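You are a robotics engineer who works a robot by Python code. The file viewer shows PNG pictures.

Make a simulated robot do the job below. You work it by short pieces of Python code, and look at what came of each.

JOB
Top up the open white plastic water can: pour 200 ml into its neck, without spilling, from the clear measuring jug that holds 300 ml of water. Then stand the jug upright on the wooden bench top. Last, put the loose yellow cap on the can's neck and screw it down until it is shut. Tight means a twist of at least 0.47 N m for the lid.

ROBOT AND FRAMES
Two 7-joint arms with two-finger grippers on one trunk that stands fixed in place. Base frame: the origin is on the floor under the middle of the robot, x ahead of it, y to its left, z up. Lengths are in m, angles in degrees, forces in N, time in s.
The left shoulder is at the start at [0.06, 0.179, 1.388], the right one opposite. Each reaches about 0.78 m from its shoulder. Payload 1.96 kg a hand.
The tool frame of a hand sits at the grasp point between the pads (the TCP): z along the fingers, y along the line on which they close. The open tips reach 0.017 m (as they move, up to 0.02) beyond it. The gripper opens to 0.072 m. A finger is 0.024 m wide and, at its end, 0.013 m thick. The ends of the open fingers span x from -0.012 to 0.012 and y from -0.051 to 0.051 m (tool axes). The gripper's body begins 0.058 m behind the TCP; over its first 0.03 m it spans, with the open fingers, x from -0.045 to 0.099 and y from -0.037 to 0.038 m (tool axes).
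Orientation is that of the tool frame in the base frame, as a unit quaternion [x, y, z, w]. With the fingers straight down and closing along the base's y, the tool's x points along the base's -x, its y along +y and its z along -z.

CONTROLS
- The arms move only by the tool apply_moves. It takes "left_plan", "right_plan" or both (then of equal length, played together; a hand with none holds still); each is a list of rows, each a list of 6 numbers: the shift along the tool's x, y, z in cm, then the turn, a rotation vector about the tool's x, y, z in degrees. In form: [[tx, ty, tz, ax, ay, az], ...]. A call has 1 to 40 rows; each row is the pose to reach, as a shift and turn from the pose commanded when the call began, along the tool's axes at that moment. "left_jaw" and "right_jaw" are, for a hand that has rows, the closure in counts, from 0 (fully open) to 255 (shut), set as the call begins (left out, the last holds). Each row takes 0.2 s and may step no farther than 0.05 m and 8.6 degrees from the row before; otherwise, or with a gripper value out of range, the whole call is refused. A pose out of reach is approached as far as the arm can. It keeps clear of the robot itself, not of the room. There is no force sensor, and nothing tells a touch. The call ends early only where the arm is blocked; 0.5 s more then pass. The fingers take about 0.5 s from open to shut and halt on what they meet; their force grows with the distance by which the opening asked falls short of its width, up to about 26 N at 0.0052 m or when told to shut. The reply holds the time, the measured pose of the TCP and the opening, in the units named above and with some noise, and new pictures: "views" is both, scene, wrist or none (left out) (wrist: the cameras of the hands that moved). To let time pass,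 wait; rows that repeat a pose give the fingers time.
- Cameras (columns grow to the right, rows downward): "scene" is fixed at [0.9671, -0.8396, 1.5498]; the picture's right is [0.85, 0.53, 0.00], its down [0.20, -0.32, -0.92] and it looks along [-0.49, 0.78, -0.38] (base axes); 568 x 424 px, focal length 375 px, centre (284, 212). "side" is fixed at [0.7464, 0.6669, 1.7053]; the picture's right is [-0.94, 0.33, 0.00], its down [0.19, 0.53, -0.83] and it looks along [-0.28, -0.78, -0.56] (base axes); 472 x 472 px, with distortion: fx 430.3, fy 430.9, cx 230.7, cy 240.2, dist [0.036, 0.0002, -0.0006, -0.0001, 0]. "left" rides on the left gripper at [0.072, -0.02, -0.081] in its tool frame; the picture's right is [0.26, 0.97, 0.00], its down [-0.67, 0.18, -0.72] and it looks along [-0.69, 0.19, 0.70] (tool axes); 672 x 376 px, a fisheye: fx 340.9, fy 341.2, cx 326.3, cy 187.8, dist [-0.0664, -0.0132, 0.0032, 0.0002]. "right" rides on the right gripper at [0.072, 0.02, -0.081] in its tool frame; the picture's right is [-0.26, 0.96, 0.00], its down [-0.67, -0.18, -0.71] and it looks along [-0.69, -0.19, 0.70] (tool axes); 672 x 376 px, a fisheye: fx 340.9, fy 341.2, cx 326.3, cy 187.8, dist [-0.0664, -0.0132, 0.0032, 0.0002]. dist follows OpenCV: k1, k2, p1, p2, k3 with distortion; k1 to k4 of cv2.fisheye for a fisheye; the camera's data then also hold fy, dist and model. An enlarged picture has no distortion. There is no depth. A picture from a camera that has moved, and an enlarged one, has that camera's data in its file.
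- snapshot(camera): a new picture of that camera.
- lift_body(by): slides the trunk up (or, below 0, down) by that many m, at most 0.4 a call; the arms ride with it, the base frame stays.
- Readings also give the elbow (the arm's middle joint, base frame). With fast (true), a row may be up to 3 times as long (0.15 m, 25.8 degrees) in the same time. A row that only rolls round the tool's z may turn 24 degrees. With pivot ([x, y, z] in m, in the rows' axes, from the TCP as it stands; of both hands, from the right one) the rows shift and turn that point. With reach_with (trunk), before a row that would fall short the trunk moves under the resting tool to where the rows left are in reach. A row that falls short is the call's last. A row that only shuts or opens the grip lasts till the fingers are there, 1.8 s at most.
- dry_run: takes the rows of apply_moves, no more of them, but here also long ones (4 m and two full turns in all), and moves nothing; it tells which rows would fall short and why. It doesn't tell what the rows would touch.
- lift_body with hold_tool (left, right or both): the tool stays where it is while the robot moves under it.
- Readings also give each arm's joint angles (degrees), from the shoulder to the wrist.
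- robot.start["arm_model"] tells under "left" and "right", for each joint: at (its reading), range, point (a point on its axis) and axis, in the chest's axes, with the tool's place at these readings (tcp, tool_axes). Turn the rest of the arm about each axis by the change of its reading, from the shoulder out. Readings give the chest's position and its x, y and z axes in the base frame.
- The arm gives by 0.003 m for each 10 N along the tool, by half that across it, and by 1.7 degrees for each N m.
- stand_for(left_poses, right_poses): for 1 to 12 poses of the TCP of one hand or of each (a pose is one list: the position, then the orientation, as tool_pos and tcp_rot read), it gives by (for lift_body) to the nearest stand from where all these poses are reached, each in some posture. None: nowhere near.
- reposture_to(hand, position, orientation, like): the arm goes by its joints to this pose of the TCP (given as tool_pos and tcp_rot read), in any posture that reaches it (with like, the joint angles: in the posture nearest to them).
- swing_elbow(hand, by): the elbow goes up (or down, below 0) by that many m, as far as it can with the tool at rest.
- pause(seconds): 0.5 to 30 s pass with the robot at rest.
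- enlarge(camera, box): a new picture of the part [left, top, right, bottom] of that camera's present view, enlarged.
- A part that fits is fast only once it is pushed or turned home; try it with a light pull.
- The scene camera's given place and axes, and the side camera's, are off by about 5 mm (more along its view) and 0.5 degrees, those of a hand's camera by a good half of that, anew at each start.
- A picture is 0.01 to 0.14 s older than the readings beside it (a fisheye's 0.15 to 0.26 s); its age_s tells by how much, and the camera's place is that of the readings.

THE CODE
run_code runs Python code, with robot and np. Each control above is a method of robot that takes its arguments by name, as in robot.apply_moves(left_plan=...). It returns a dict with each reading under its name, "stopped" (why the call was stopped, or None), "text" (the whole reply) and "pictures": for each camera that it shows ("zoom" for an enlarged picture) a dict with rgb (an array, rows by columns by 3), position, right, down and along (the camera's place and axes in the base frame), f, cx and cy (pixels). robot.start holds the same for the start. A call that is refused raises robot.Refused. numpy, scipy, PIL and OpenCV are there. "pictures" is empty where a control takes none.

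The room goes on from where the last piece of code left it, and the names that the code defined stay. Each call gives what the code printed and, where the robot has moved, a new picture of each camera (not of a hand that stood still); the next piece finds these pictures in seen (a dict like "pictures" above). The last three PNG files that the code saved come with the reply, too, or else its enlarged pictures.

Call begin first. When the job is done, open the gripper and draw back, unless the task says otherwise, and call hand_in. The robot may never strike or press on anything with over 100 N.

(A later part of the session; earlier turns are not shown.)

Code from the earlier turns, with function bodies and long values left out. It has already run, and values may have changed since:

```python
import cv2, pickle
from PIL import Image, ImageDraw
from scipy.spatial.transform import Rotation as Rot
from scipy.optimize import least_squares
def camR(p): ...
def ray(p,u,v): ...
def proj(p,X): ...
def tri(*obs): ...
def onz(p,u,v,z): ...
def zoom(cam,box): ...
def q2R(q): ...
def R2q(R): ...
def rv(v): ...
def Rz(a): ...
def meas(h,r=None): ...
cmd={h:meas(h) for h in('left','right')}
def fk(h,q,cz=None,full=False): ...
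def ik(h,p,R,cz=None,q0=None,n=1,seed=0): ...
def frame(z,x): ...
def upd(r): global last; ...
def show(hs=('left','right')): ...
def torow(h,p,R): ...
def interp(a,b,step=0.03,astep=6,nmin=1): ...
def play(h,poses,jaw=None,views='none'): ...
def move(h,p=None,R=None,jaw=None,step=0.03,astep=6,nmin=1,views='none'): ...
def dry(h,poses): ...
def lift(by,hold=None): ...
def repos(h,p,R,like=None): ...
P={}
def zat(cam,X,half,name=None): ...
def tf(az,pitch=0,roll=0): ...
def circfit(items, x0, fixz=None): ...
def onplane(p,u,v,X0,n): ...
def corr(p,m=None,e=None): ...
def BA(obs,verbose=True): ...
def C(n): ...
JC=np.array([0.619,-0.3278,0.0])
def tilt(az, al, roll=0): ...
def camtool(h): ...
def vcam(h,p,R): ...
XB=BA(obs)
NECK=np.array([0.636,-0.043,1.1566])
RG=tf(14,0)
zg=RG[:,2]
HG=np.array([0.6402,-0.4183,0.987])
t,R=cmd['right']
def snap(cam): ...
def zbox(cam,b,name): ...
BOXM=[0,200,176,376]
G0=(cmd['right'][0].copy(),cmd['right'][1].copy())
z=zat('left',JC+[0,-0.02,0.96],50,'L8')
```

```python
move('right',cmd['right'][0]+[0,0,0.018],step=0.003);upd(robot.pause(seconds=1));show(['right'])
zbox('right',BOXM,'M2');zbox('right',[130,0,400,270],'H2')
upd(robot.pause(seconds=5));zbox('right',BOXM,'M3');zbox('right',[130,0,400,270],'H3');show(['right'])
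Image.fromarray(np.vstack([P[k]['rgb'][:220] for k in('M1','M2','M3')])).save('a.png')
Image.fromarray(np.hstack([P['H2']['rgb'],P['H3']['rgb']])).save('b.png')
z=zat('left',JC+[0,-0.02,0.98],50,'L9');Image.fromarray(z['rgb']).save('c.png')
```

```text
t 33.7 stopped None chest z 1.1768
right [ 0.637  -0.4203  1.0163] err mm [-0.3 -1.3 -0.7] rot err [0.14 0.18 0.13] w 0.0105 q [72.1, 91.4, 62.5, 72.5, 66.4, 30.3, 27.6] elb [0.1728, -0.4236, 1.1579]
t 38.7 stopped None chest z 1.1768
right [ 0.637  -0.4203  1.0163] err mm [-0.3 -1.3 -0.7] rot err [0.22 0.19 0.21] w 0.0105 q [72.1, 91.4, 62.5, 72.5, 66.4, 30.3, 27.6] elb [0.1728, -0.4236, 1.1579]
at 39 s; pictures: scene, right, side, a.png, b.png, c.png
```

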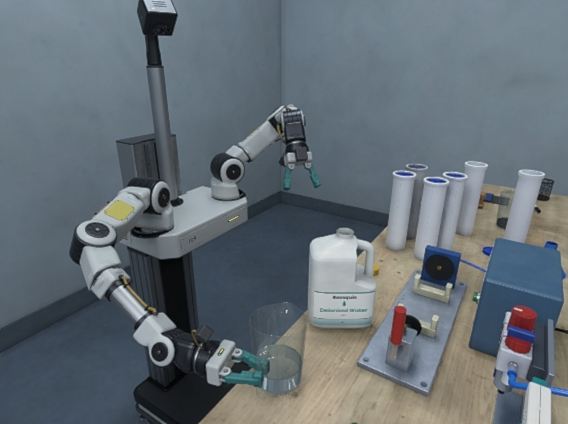

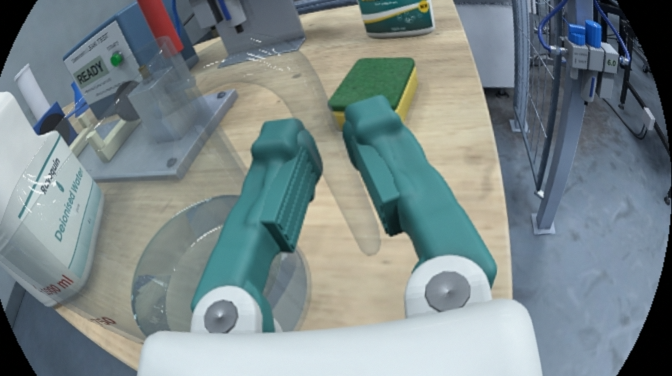

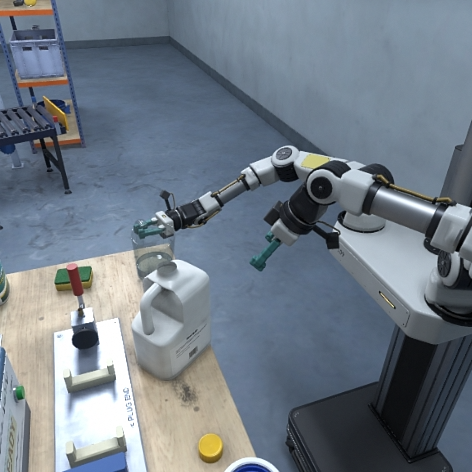

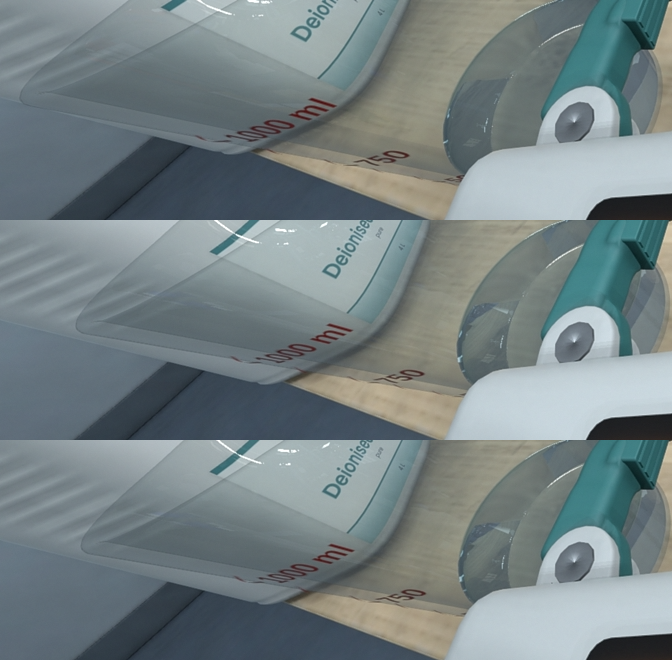

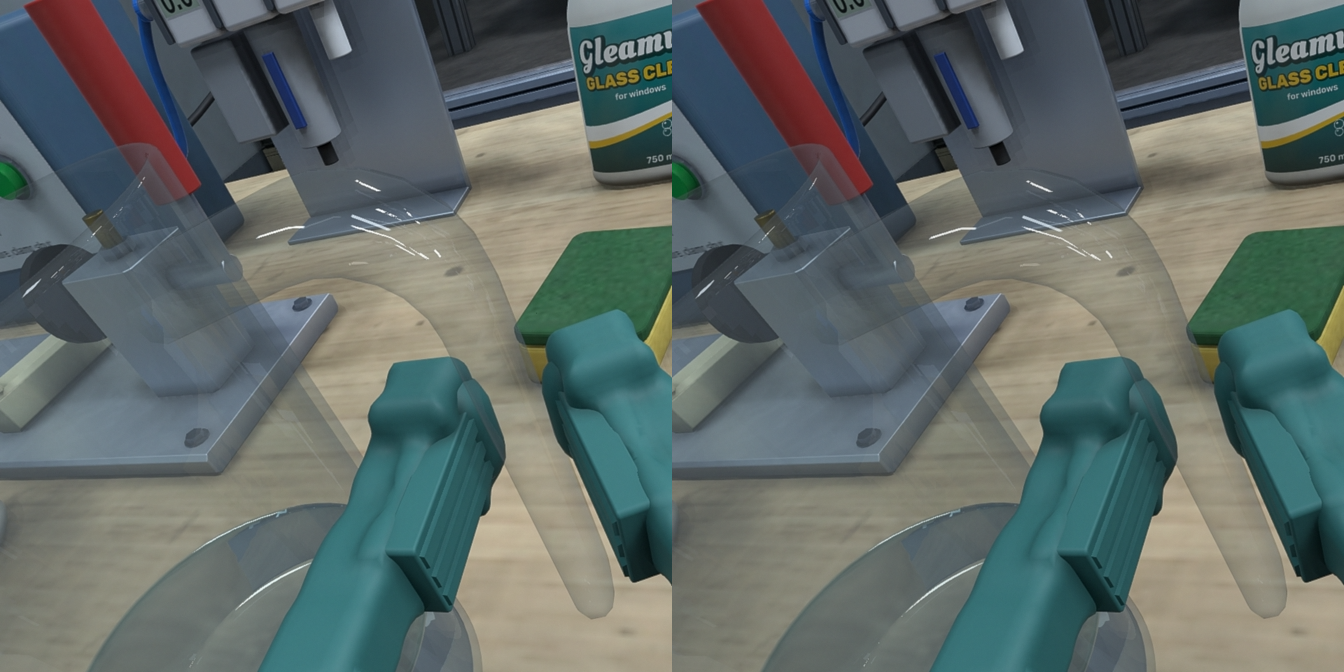

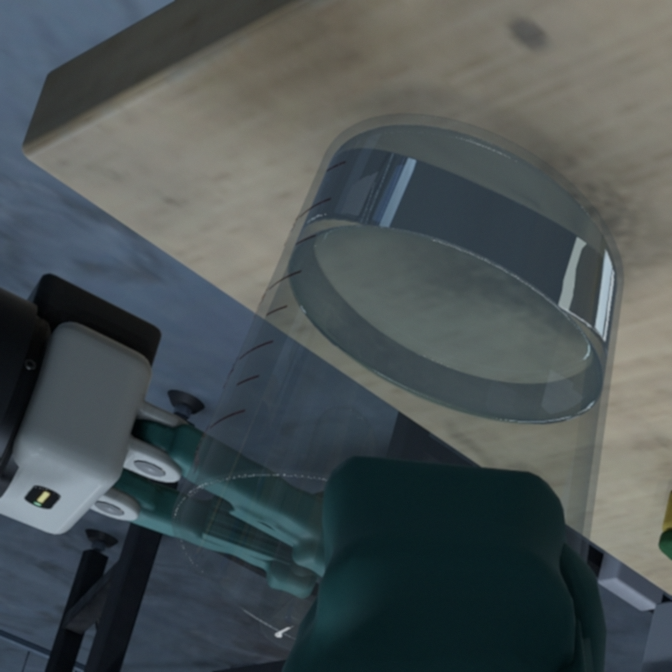

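```python
move('right',G0[0],step=0.003);show(['right'])
move('right',jaw=165,nmin=5)
zbox('right',[130,0,400,270],'H4')
move('right',HG+0.009*zg,step=0.004);show(['right'])
zbox('right',[130,0,400,270],'H5')
Image.fromarray(np.hstack([P['H4']['rgb'],P['H5']['rgb']])).save('b.png')
z=zat('scene',cmd['right'][0]+[0,0.02,0],45);Image.fromarray(z['rgb']).save('a.png')
```

```text
t 41.1 stopped None chest z 1.1776
right [ 0.6371 -0.4202  0.988 ] err mm [-0.2 -1.2  1. ] rot err [ 1.11  0.3  -0.03] w 0.0102 q [70.4, 94.8, 60.9, 68.8, 65.6, 32.7, 27.7] elb [0.1772, -0.421, 1.1373]
t 43.8 stopped None chest z 1.1775
right [ 0.6494 -0.4157  0.9876] err mm [0.5 0.4 0.6] rot err [0.06 0.17 0.05] w 0.025 q [67.5, 95.5, 60.9, 65.2, 65.3, 32.9, 28.0] elb [0.1899, -0.4154, 1.1363]
at 44 s; pictures: scene, right, side, b.png, a.png
```

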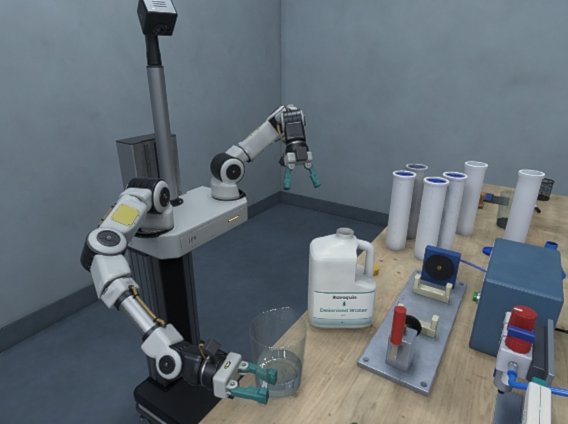

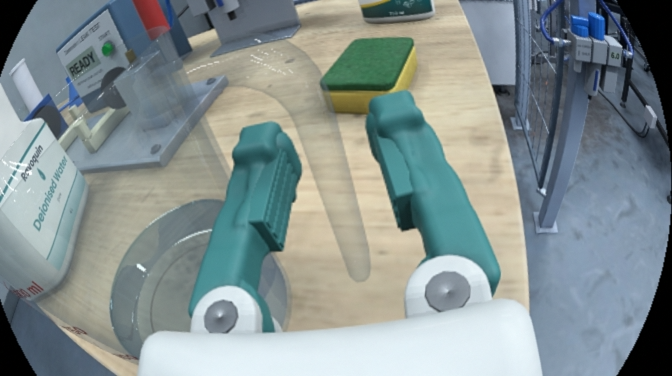

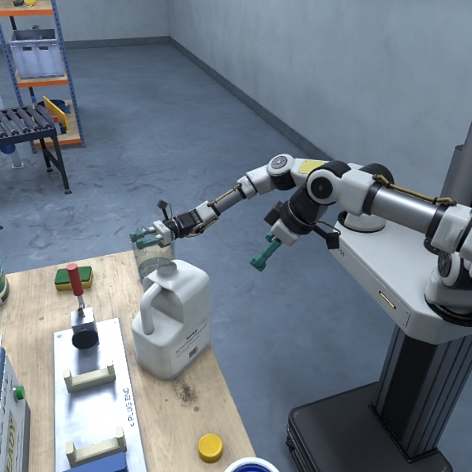

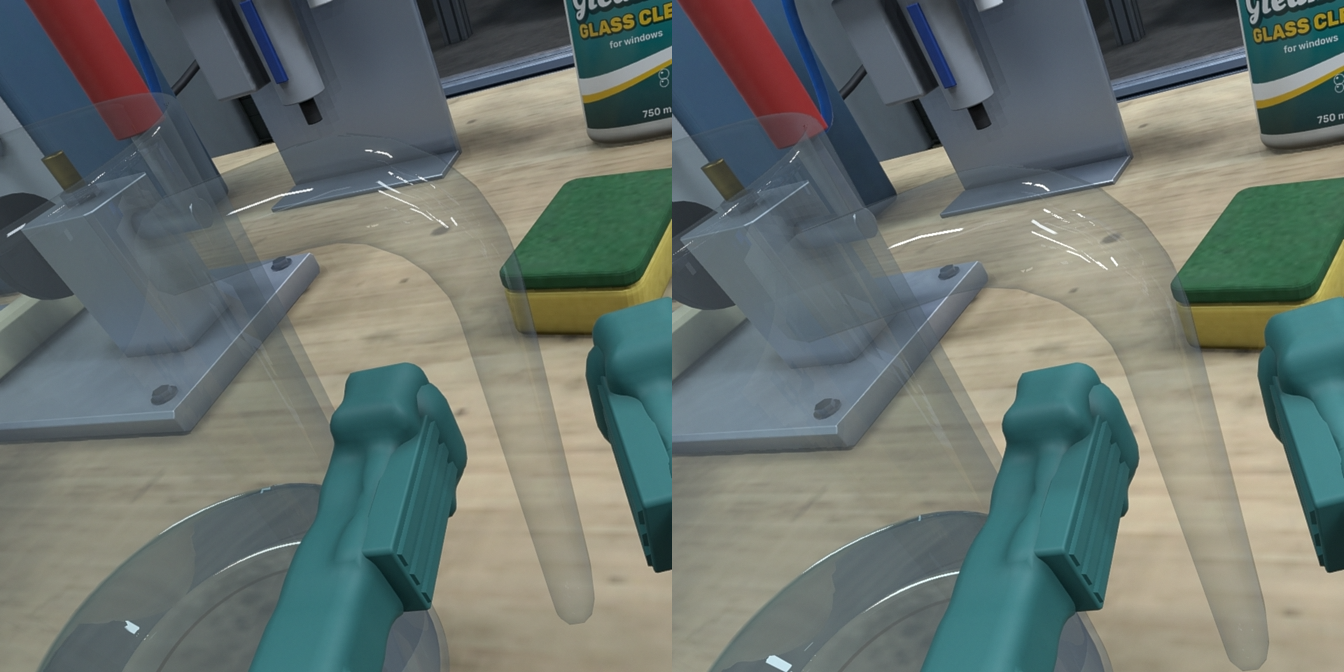

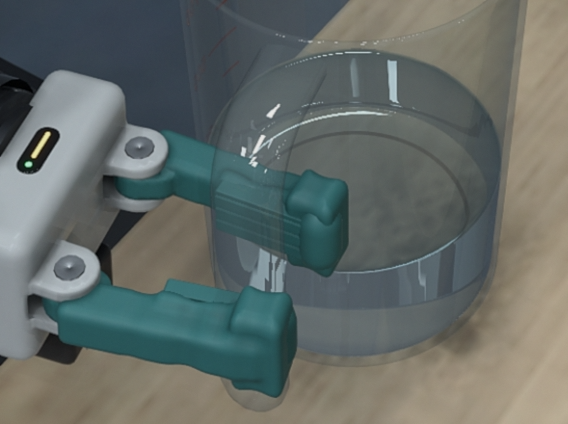

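```python
move('right',jaw=255,nmin=5);show(['right']);G1=(cmd['right'][0].copy(),cmd['right'][1].copy())
BH=[130,0,420,290]
zbox('right',BOXM,'M6');zbox('right',BH,'H6')
move('right',cmd['right'][0]+[0,0,0.025],step=0.003);upd(robot.pause(seconds=1));show(['right'])
zbox('right',BOXM,'M7');zbox('right',BH,'H7')
upd(robot.pause(seconds=5));zbox('right',BOXM,'M8');zbox('right',BH,'H8');show(['right'])
Image.fromarray(np.vstack([P[k]['rgb'][:220] for k in('M6','M7','M8')])).save('a.png')
Image.fromarray(np.hstack([P['H6']['rgb'],P['H8']['rgb']])).save('b.png')
z=zat('scene',JC+[0,-0.02,0.99],70,'S8');Image.fromarray(z['rgb']).save('c.png')
```

```text
t 45.3 stopped None chest z 1.1775
right [ 0.6489 -0.4175  0.9866] err mm [-0.  -1.4 -0.4] rot err [0.45 0.3  0.14] w 0.0023 q [67.7, 95.4, 60.9, 65.5, 65.4, 32.8, 28.3] elb [0.1889, -0.4142, 1.1384]
t 48.9 stopped None chest z 1.1768
right [ 0.6498 -0.4156  1.0119] err mm [ 0.9  0.5 -0.1] rot err [ 0.02 -0.16 -0.03] w 0.0023 q [69.5, 92.6, 62.6, 69.3, 66.3, 30.6, 27.6] elb [0.1805, -0.4197, 1.1477]
t 53.9 stopped None chest z 1.1768
right [ 0.6498 -0.4157  1.0119] err mm [ 0.9  0.4 -0.1] rot err [-0.06 -0.17 -0.11] w 0.002 q [69.5, 92.6, 62.6, 69.3, 66.3, 30.6, 27.6] elb [0.1805, -0.4197, 1.1477]
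at 54 s; pictures: scene, right, side, a.png, b.png, c.png
```

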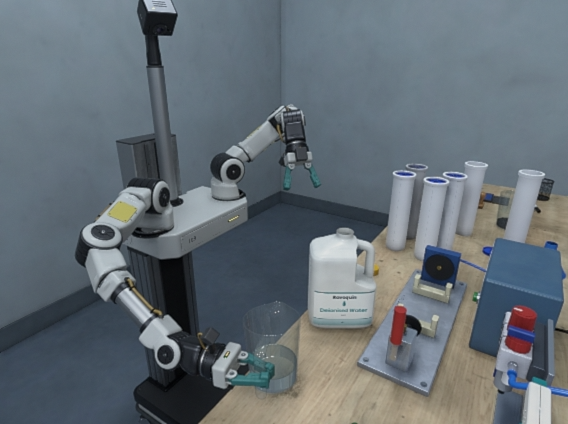

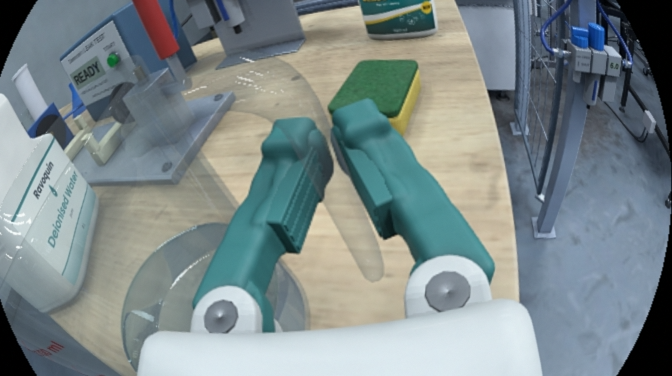

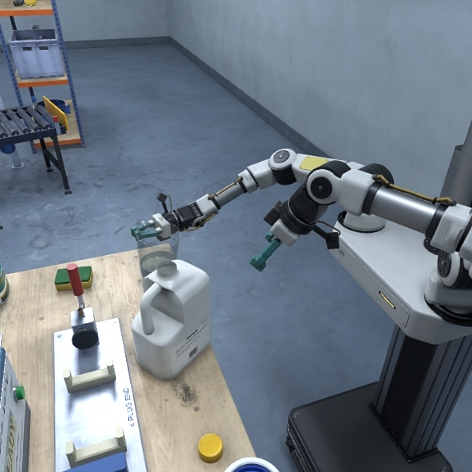

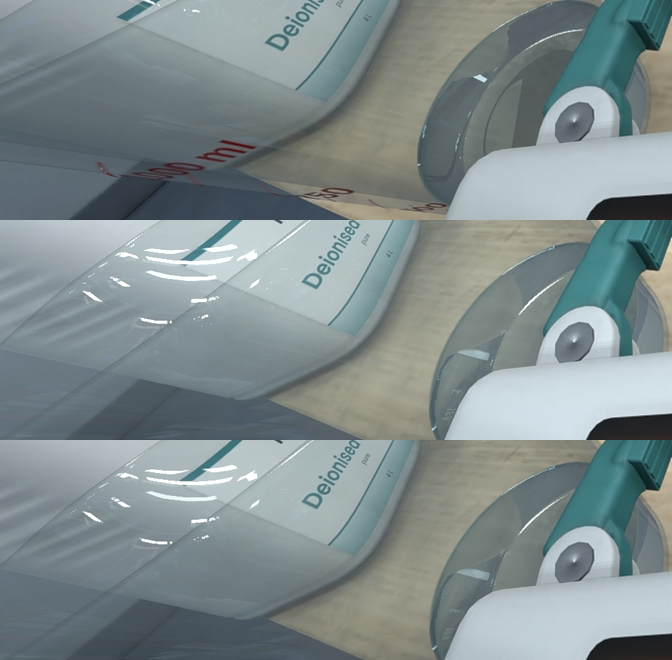

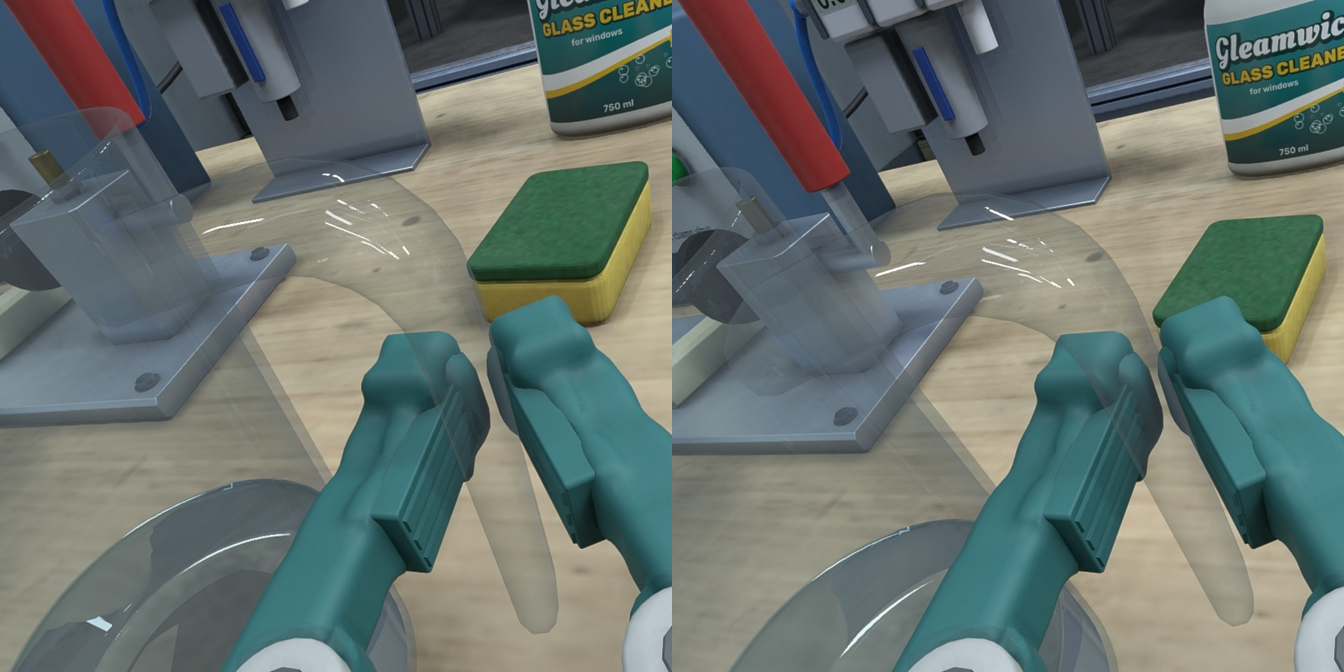

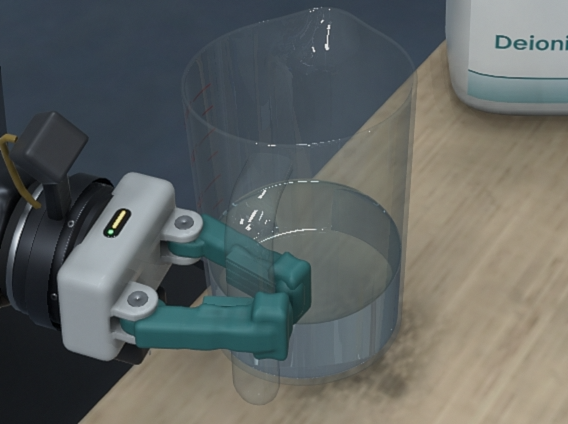

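```python
JO=np.array([0.618,-0.3278,0.903]);RJ0=Rz(104)   # jug frame: x toward spout, y toward the robot side, z up
JP={k:RJ0.T@(XB[k]-JO) for k in XB if k.startswith('m') or k in('spout','htip')}
for k,v in JP.items():print(k,v)
move('right',cmd['right'][0]+[0,0,0.02],step=0.003);upd(robot.pause(seconds=2));show(['right'])
zbox('right',[0,200,130,376],'M9');zbox('right',BH,'H9')
Image.fromarray(np.hstack([P['M9']['rgb'],P['H9']['rgb']])).save('a.png')
z=zat('scene',JC+[0,-0.02,1.01],70,'S9');Image.fromarray(z['rgb']).save('b.png')
z=zat('side',JC+[0,-0.0,1.03],45,'D9');Image.fromarray(z['rgb']).save('c.png')
```

```text
m1000a [0.0193 0.0564 0.1211]
m1000b [0.0018 0.0594 0.1208]
m750a [0.0189 0.0547 0.0948]
m750b [0.0018 0.0576 0.0944]
m500a [0.0183 0.0526 0.0665]
m500b [0.0018 0.0557 0.0662]
m250a [0.0177 0.0512 0.0365]
m250b [0.0018 0.0539 0.0359]
m125a [0.0172 0.0499 0.0201]
m125b [0.0086 0.0515 0.0195]
spout [0.0721 0.0027 0.1443]
htip [-0.0922  0.0016  0.0308]
t 57.8 stopped None chest z 1.1768
right [ 0.6474 -0.4163  1.0331] err mm [-1.5 -0.2  1.1] rot err [ 0.02 -0.16 -0.03] w 0.002 q [70.7, 90.1, 63.6, 71.9, 67.0, 29.0, 28.1] elb [0.1769, -0.4237, 1.1593]
at 58 s; pictures: scene, right, side, a.png, b.png, c.png
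```

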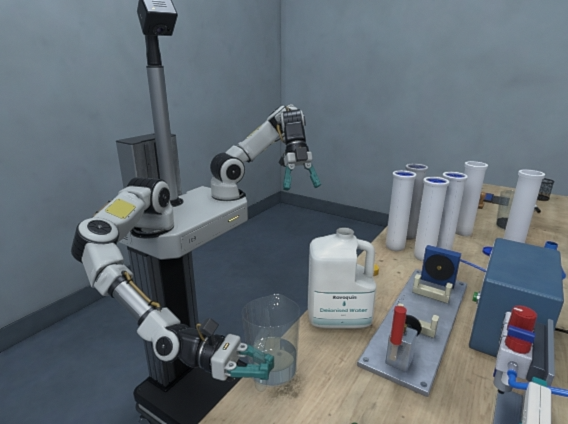

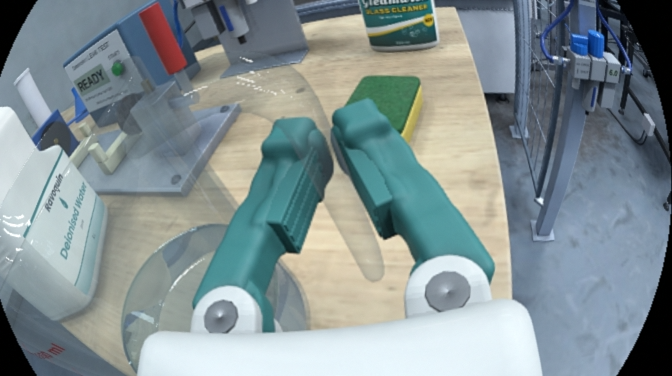

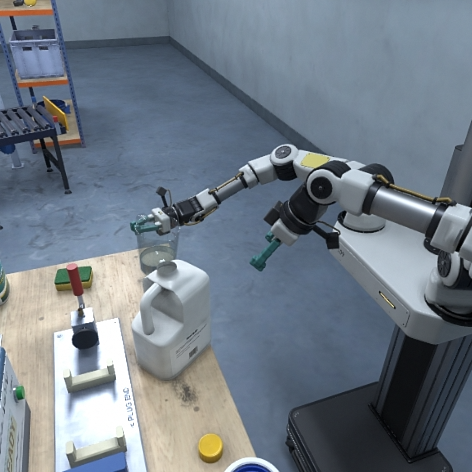

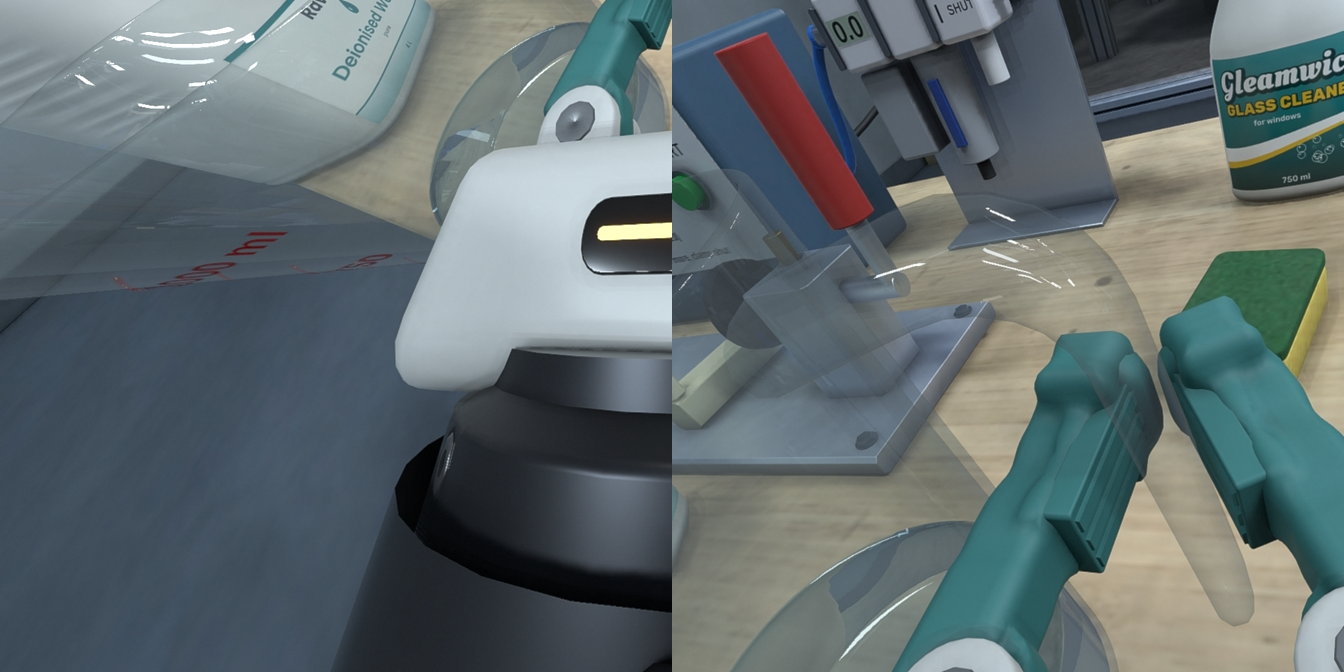

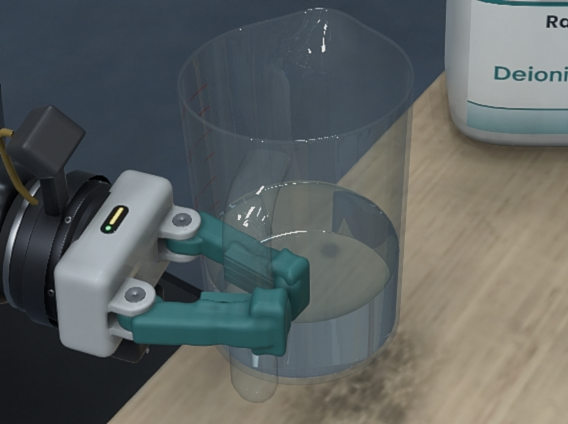

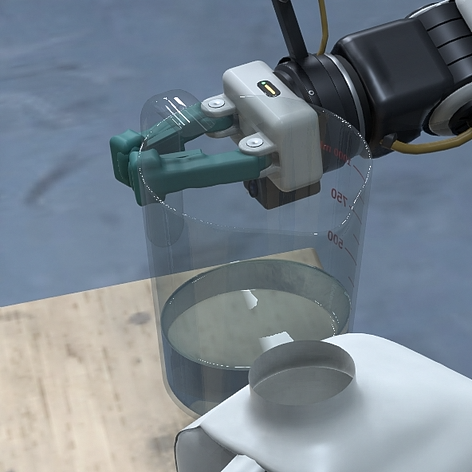

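```python
for n,pts in (('R1jug',[(330,288),(400,284),(470,291),(530,305),(575,320),(600,338),(611,365),(609,400),(603,450),(590,495),(570,525),(500,580),(400,602),(290,577),(181,430),(200,360),(260,310)]),):
    for q in pts:
        X=RJ0.T@(onz(C(n),*q,1.047)-JO);print(q,round(np.degrees(np.arctan2(X[1],X[0]))),round(np.hypot(X[0],X[1]),4),X[:2])
```

```text
(330, 288) 71 0.0589 [0.0189 0.0558]
(400, 284) 54 0.0595 [0.0351 0.048 ]
(470, 291) 37 0.0622 [0.0495 0.0376]
(530, 305) 23 0.0664 [0.0609 0.0265]
(575, 320) 14 0.071 [0.069  0.0168]
(600, 338) 7 0.0727 [0.0722 0.0086]
(611, 365) 0 0.071 [ 0.071  -0.0005]
(609, 400) -9 0.0664 [ 0.0655 -0.0107]
(603, 450) -25 0.0619 [ 0.0563 -0.0258]
(590, 495) -41 0.06 [ 0.0454 -0.0392]
(570, 525) -54 0.0585 [ 0.0347 -0.0471]
(500, 580) -86 0.0575 [ 0.0044 -0.0573]
(400, 602) -120 0.0579 [-0.0289 -0.0502]
(290, 577) -156 0.0579 [-0.053  -0.0234]
(181, 430) 139 0.059 [-0.0442  0.0391]
(200, 360) 114 0.06 [-0.0242  0.0549]
(260, 310) 91 0.0593 [-0.0006  0.0593]
at 58 s; pictures: none, as the robot has not moved
```

```python
JO=np.array([0.617,-0.3282,0.903]);RJ0=Rz(107.5)
JP={k:RJ0.T@(XB[k]-JO) for k in XB if k.startswith('m') or k in('spout','htip')}
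JH=0.144
def rimr(ph): return 0.0587+0.0140*np.exp(-np.abs(ph/24.)**1.5)
ph=np.linspace(-180,180,721)
RIM=np.c_[rimr(ph)*np.cos(np.radians(ph)),rimr(ph)*np.sin(np.radians(ph)),np.full_like(ph,JH)]
def ring(r,z): return np.c_[r*np.cos(np.radians(ph)),r*np.sin(np.radians(ph)),np.full_like(ph,z)]
BASE=ring(0.0485,0.003)
LIP=np.array([0.0727,0,JH]);JP['lip']=LIP;JP['htipc']=np.array([-0.093,0,0.030])
def overlay(p,T,name=None,extra=None):
    q=C(p);im=np.ascontiguousarray((P[p] if isinstance(p,str) else p)['rgb']).copy();t,R=T
    def pts(X,col,r=1):
        X=np.atleast_2d(X);ok=((X-q['position'])@q['along'])>0.01
        for u,v in proj(q,X[ok]):
            if abs(u)<5000 and abs(v)<5000:cv2.circle(im,(int(round(u)),int(round(v))),r,col,-1)
    pts(RIM[::8]@R.T+t,(255,0,0));pts(BASE[::10]@R.T+t,(255,0,255))
    pts(np.array([JP[k] for k in JP if k.startswith('m') or k in('lip','htipc')])@R.T+t,(0,255,0),2)
    if extra is not None: pts(extra,(255,255,0))
    if name:Image.fromarray(im).save(name)
    return im
def cdist(q,X,pt):
    uv=proj(q,X);i=min(np.argmin(((uv-pt)**2).sum(1)),len(uv)-2);t=uv[i+1]-uv[i];t/=np.linalg.norm(t);e=np.array(pt)-uv[i]
    return e[0]*t[1]-e[1]*t[0]
def fitjug(T0,data,wp=0.01):
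    t0,R0=T0;qs={n:C(n) for n in data}
    def TT(x): return t0+x[:3]/1000,rv(x[3:])@R0
    def f(x):
        t,R=TT(x);out=[]
        for n,d in data.items():
            q=qs[n];s=np.linalg.norm(t+R@[0,0,0.1]-q['position'])/q['f']*1000
            for k,v in d.items():
                if k=='rim': out+=[cdist(q,RIM@R.T+t,pt)*s for pt in v]
                elif k=='base': out+=[cdist(q,BASE@R.T+t,pt)*s for pt in v]
                else: out+=list((proj(q,R@JP[k]+t)[0]-v)*s)
        return np.r_[out,x*wp]
    o=least_squares(f,np.zeros(6),x_scale=1,diff_step=None,method='trf',jac='3-point');print('res mm',o.fun[:-6].round(1))
    return TT(o.x)
def jinfo(T):
    t,R=T;z=R[:,2];print('origin',t,'tilt',round(np.degrees(np.arccos(z[2])),2),'tilt az',round(np.degrees(np.arctan2(z[1],z[0])),1),'side roll',round(np.degrees(np.arcsin(R[2,1])),2),'y az',round(np.degrees(np.arctan2(R[1,1],R[0,1]))-90,1),'lip',R@LIP+t)
T=fitjug((JO+[-0.01,0,0.035],Rz(115)@rv([0,10,0])),{'S9':{'rim':[(178,80),(215,43),(300,141),(413,75),(370,33),(230,132),(380,118)],'lip':(320,9),'htipc':(255,398),'base':[(310,386)]},
 'D9':{'rim':[(140,160),(200,218),(250,230),(372,155),(355,205),(345,116),(170,118)]}})
jinfo(T)
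Image.fromarray(np.hstack([overlay('R1jug',(JO,RJ0)),overlay('R3jug',(JO,RJ0))])).save('a.png')
Image.fromarray(np.hstack([overlay('S9',T),overlay('D9',T)[:424]])).save('b.png')
Image.fromarray(np.hstack([overlay('M9',T),overlay('H9',T)])).save('c.png')
```

```text
res mm [ 2.9  3.2 -0.7 -2.3  2.2  1.2 -1.1 -0.  -0.4 -0.4  1.8 -1.2  2.2  2.1
  1.3 -2.6  2.3 -3.6  2. ]
origin [ 0.6179 -0.3372  0.9387] tilt 7.44 tilt az 136.8 side roll -3.06 y az -247.4 lip [ 0.5771 -0.2576  1.073 ]
at 58 s; pictures: a.png, b.png, c.png
```

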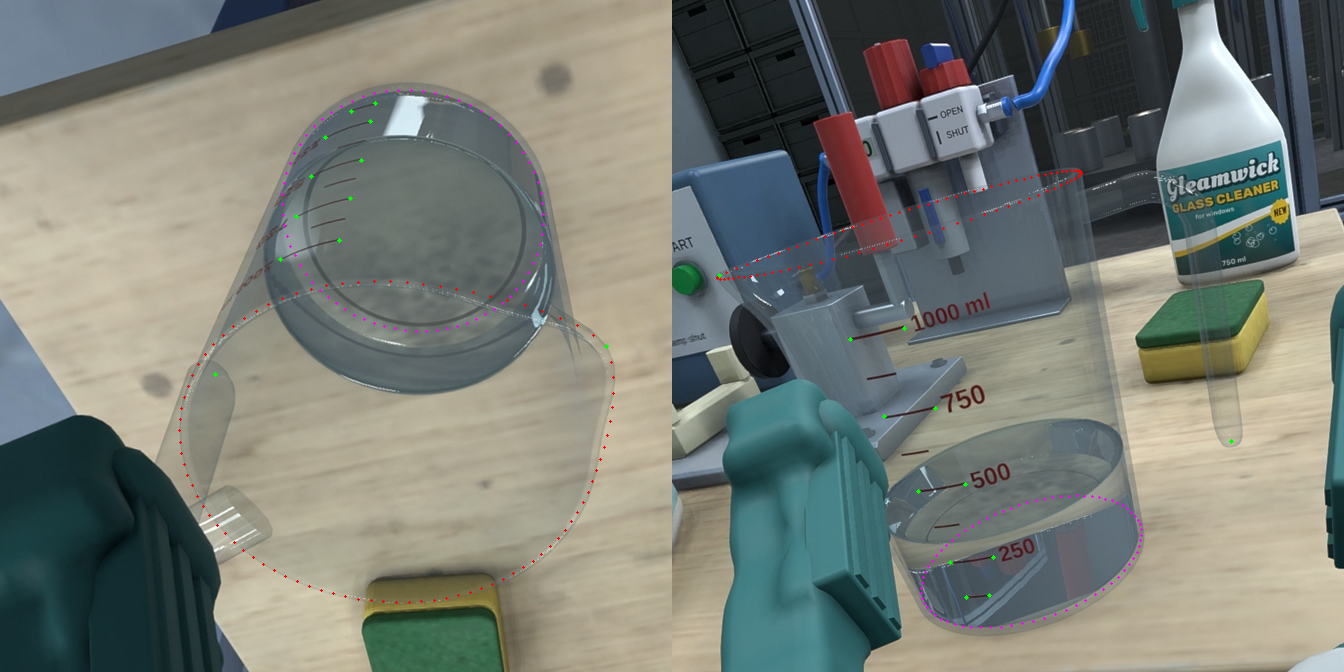

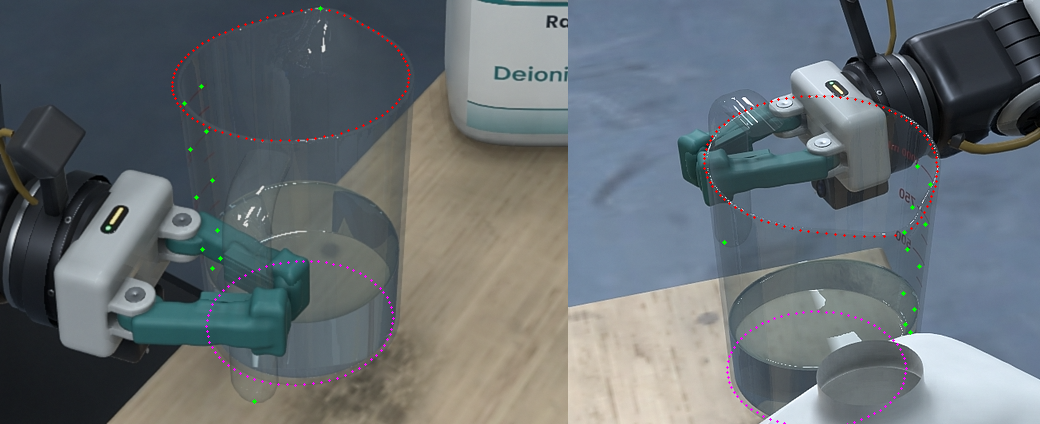

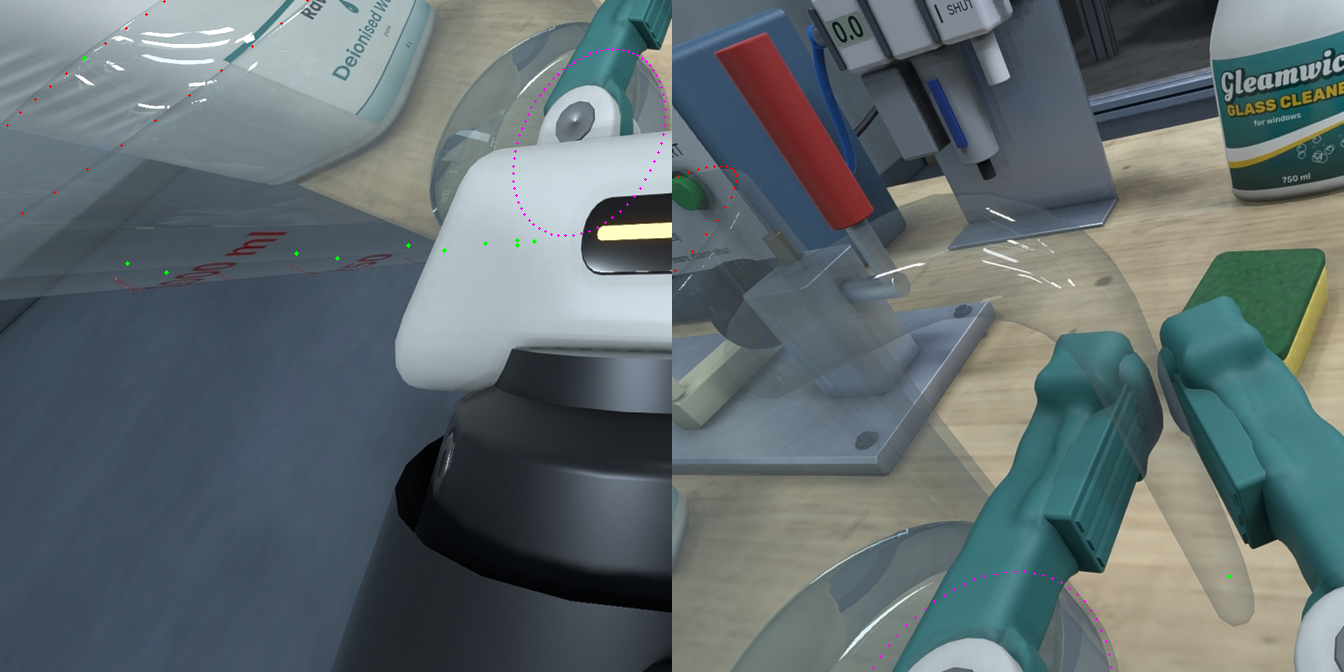

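```python
for q in [(170,365),(190,381),(280,385),(365,378),(377,365)]: print('S2',q,onz(C('S2'),*q,0.906))
for q in [(127,400),(165,435),(200,448),(230,435),(315,352)]: print('D1',q,onz(C('D1'),*q,0.906))
# inner volume model
def rin(z): return 0.0472+ (z-0.002)*0.0705
zz=np.arange(0.002,JH,0.0005)+0.00025
V=np.cumsum(np.pi*rin(zz)**2*0.0005)*1e6
print('levels',[(v,round(float(np.interp(v,V,zz+0.00025)),4)) for v in(100,125,250,300,500,750,1000)])
def vol(th,sp=0.0712,zl=JH):
    t=np.radians(th);s0=sp-(zl-zz)*np.cos(t)/np.sin(t)   # water for s>s0
    r=rin(zz);c=np.clip(s0/r,-1,1)
    return float((r*r*(np.arccos(c)-c*np.sqrt(1-c*c))).sum()*0.0005*1e6)
for th in range(52,80,2): print(th,round(vol(th)),round(vol(th,rin(JH))),round(vol(th,rin(0.115),0.115)))
```

```text
S2 (170, 365) [ 0.5852 -0.1122  0.906 ]
S2 (190, 381) [ 0.6082 -0.1207  0.906 ]
S2 (280, 385) [ 0.6703 -0.0855  0.906 ]
S2 (365, 378) [ 0.7237 -0.04    0.906 ]
S2 (377, 365) [ 0.726  -0.0192  0.906 ]
D1 (127, 400) [ 0.7248 -0.0361  0.906 ]
D1 (165, 435) [0.7006 0.0127 0.906 ]
D1 (200, 448) [0.6754 0.0361 0.906 ]
D1 (230, 435) [0.6482 0.0316 0.906 ]
D1 (315, 352) [ 0.5516 -0.0331  0.906 ]
levels [(100, 0.016), (125, 0.0194), (250, 0.036), (300, 0.0424), (500, 0.0669), (750, 0.0955), (1000, 0.1221)]
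52 409 558 343
54 361 515 312
56 316 470 281
58 272 425 252
60 231 381 224
62 192 338 198
64 156 297 173
66 124 257 149
68 94 220 127
70 68 184 106
72 45 151 86
74 27 120 68
76 13 91 52
78 3 66 37
at 58 s; pictures: none, as the robot has not moved
```

```python
def setgrip(T):
    global GRIP
    p,R=cmd['right'];GRIP=(R.T@(T[0]-p),R.T@T[1])
def jugT(pose=None):
    p,R=pose or cmd['right'];return p+R@GRIP[0],R@GRIP[1]
def handfor(lip,psi,th,side=0):
    RJ=Rz(psi)@rv([side,0,0])@rv([0,th,0]);t=np.array(lip)-RJ@LIP
    R=RJ@GRIP[1].T;return t-R@GRIP[0],R
setgrip(T)
PSI=115;dp=Rz(PSI)[:,0];dn=Rz(PSI)[:,1]
a=handfor([0.60,-0.235,1.17],PSI,15);b=handfor(NECK-0.12*dp+[0,0,0.05],PSI,28);c=handfor(NECK-0.07*dp+[0,0,0.04],PSI,40)
e=[handfor(NECK+[0,0,0.015],PSI,th) for th in(55,65,78)]
print(a[0],b[0],c[0],[x[0] for x in e],[x[1][:,2] for x in e])
print(dry('right',[a,b,c]+e))
```

```text
[ 0.6783 -0.395   1.1541] [ 0.7646 -0.3109  1.2312] [ 0.7396 -0.2574  1.2575] [array([ 0.701 , -0.1745,  1.2739]), array([ 0.6925, -0.1564,  1.2978]), array([ 0.6792, -0.1277,  1.3231])] [array([0.9535, 0.2916, 0.076 ]), array([0.9471, 0.3055, 0.0989]), array([0.9363, 0.3285, 0.1241])]
every row is in reach
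at 58 s; pictures: scene, side
```

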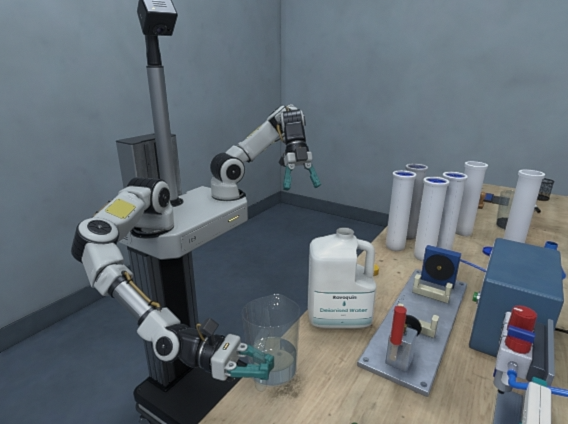

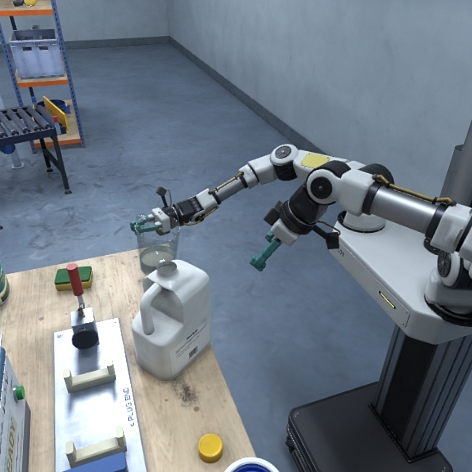

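```python
PSI=112;dp=Rz(PSI)[:,0];dn=Rz(PSI)[:,1]
def ease(a,b,n):
    p0,R0=a;p1,R1=b;w=Rot.from_matrix(R0.T@R1).as_rotvec()
    s=[0.5-0.5*np.cos(np.pi*i/n) for i in range(1,n+1)]
    return [(p0+(np.array(p1)-p0)*k,R0@Rot.from_rotvec(w*k).as_matrix()) for k in s]
a=handfor([0.60,-0.235,1.19],PSI,15);c=handfor(NECK-0.055*dp+[0,0,0.04],PSI,40)
play('right',ease(cmd['right'],a,16));show(['right'])
play('right',ease(cmd['right'],c,20));upd(robot.pause(seconds=2));show()
Tc=jugT();jinfo(Tc)
ctr=Tc[0]+Tc[1]@[0.02,0,0.08]
zat('left',ctr,115,'L10');zat('scene',ctr,65,'S10');zat('side',ctr,60,'D10')
overlay('L10',Tc,'a.png');overlay('S10',Tc,'b.png');overlay('D10',Tc,'c.png');
```

```text
t 61.4 stopped None chest z 1.1768
right [ 0.6689 -0.3991  1.1744] err mm [-0.9 -0.2  0.3] rot err [ 0.22 -0.01  0.23] w 0.002 q [70.7, 72.0, 69.7, 77.8, 69.2, 18.0, 33.2] elb [0.1769, -0.4145, 1.249]
t 67.7 stopped None chest z 1.1768
left [0.4539 0.0519 1.2248] err mm [-1.1  1.9 -0.2] rot err [-0.09 -0.09 -0.34] w 0.0721 q [65.2, 56.1, 112.3, 112.7, 121.3, -63.1, -164.6] elb [0.1797, 0.36, 1.3371]
right [ 0.723  -0.2479  1.2592] err mm [0.3 0.8 1.7] rot err [ 0.03  0.04 -0.07] w 0.0012 q [54.6, 92.2, 105.6, 79.1, 43.9, -16.2, 6.0] elb [0.2436, -0.3798, 1.1754]
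origin [ 0.7121 -0.2315  1.133 ] tilt 40.0 tilt az 112.0 side roll 0.0 y az -248.0 lip [ 0.6566 -0.094   1.1966]
at 68 s; pictures: scene, right, side, a.png, b.png, c.png
```

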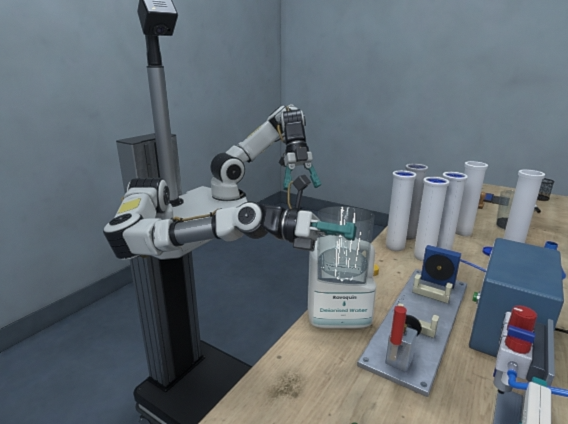

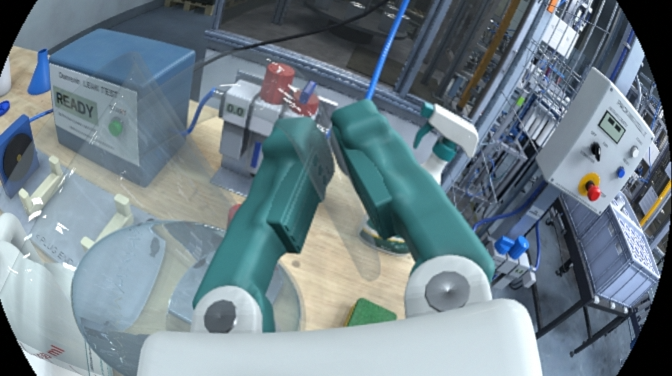

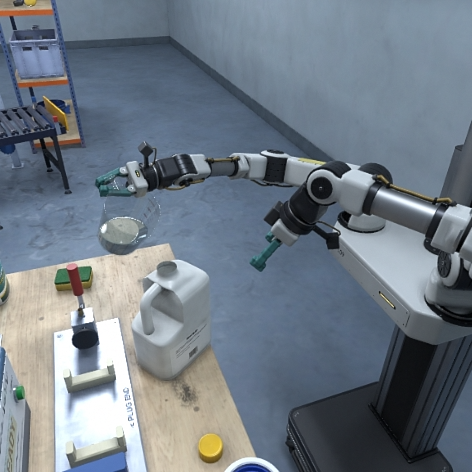

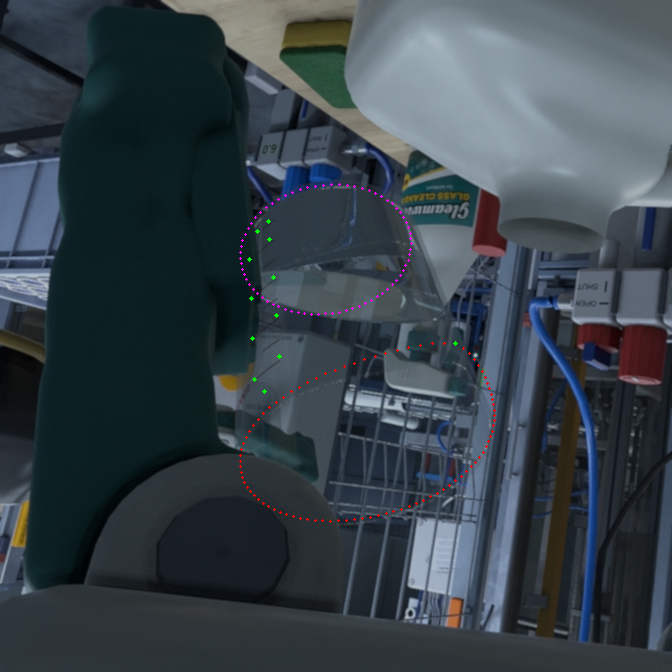

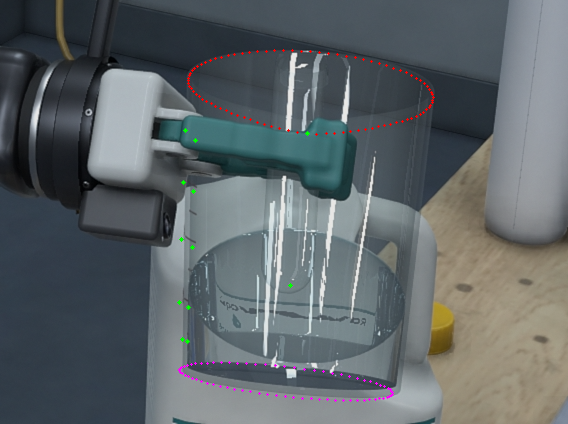

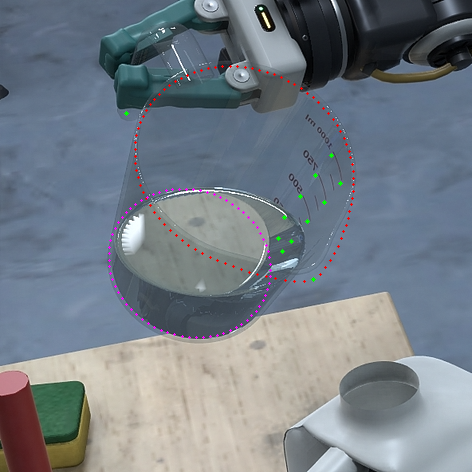

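```python
tp=np.array([0.465,0.02,1.285]);Rl=tilt(-36,20,180)
print(proj(vcam('left',tp,Rl),[NECK,NECK-0.13*dp+[0,0,-0.04]]),vcam('left',tp,Rl)['position'])
move('left',tp,Rl)
d=handfor(NECK-0.007*dp+[0,0,0.025],PSI,48)
play('right',ease(cmd['right'],d,14));upd(robot.pause(seconds=2));show()
def look3(tag,ov=True):
    Tc=jugT();ctr=Tc[0]+Tc[1]@[0.03,0,0.09]
    zat('left',ctr,105,'L'+tag);zat('side',ctr,55,'D'+tag);zat('scene',ctr,55,'S'+tag)
    nk=ring(0.0211,0)[::16]+NECK
    for k,f in (('L','a.png'),('D','b.png'),('S','c.png')):
        if ov: overlay(k+tag,Tc,f,nk)
        else: Image.fromarray(P[k+tag]['rgb']).save(f)
look3('11',False)
```

```text
[[343.2327 141.5958]
 [269.0294 148.1843]] [0.3761 0.0599 1.3365]
t 73.8 stopped None chest z 1.1771
left [0.4622 0.0234 1.2844] err mm [-2.8  3.4 -0.6] rot err [-0.07 -0.21 -0.2 ] w 0.0721 q [47.5, 44.7, 106.0, 89.5, 130.2, -82.3, -162.7] elb [0.2054, 0.2917, 1.3758]
right [ 0.7019 -0.1946  1.2661] err mm [1.  0.2 0.8] rot err [ 0.22  0.02 -0.04] w 0.0015 q [52.7, 96.8, 109.7, 88.7, 28.8, -25.3, 8.4] elb [0.2487, -0.3734, 1.1572]
at 74 s; pictures: scene, right, left, side, a.png, b.png, c.png
```

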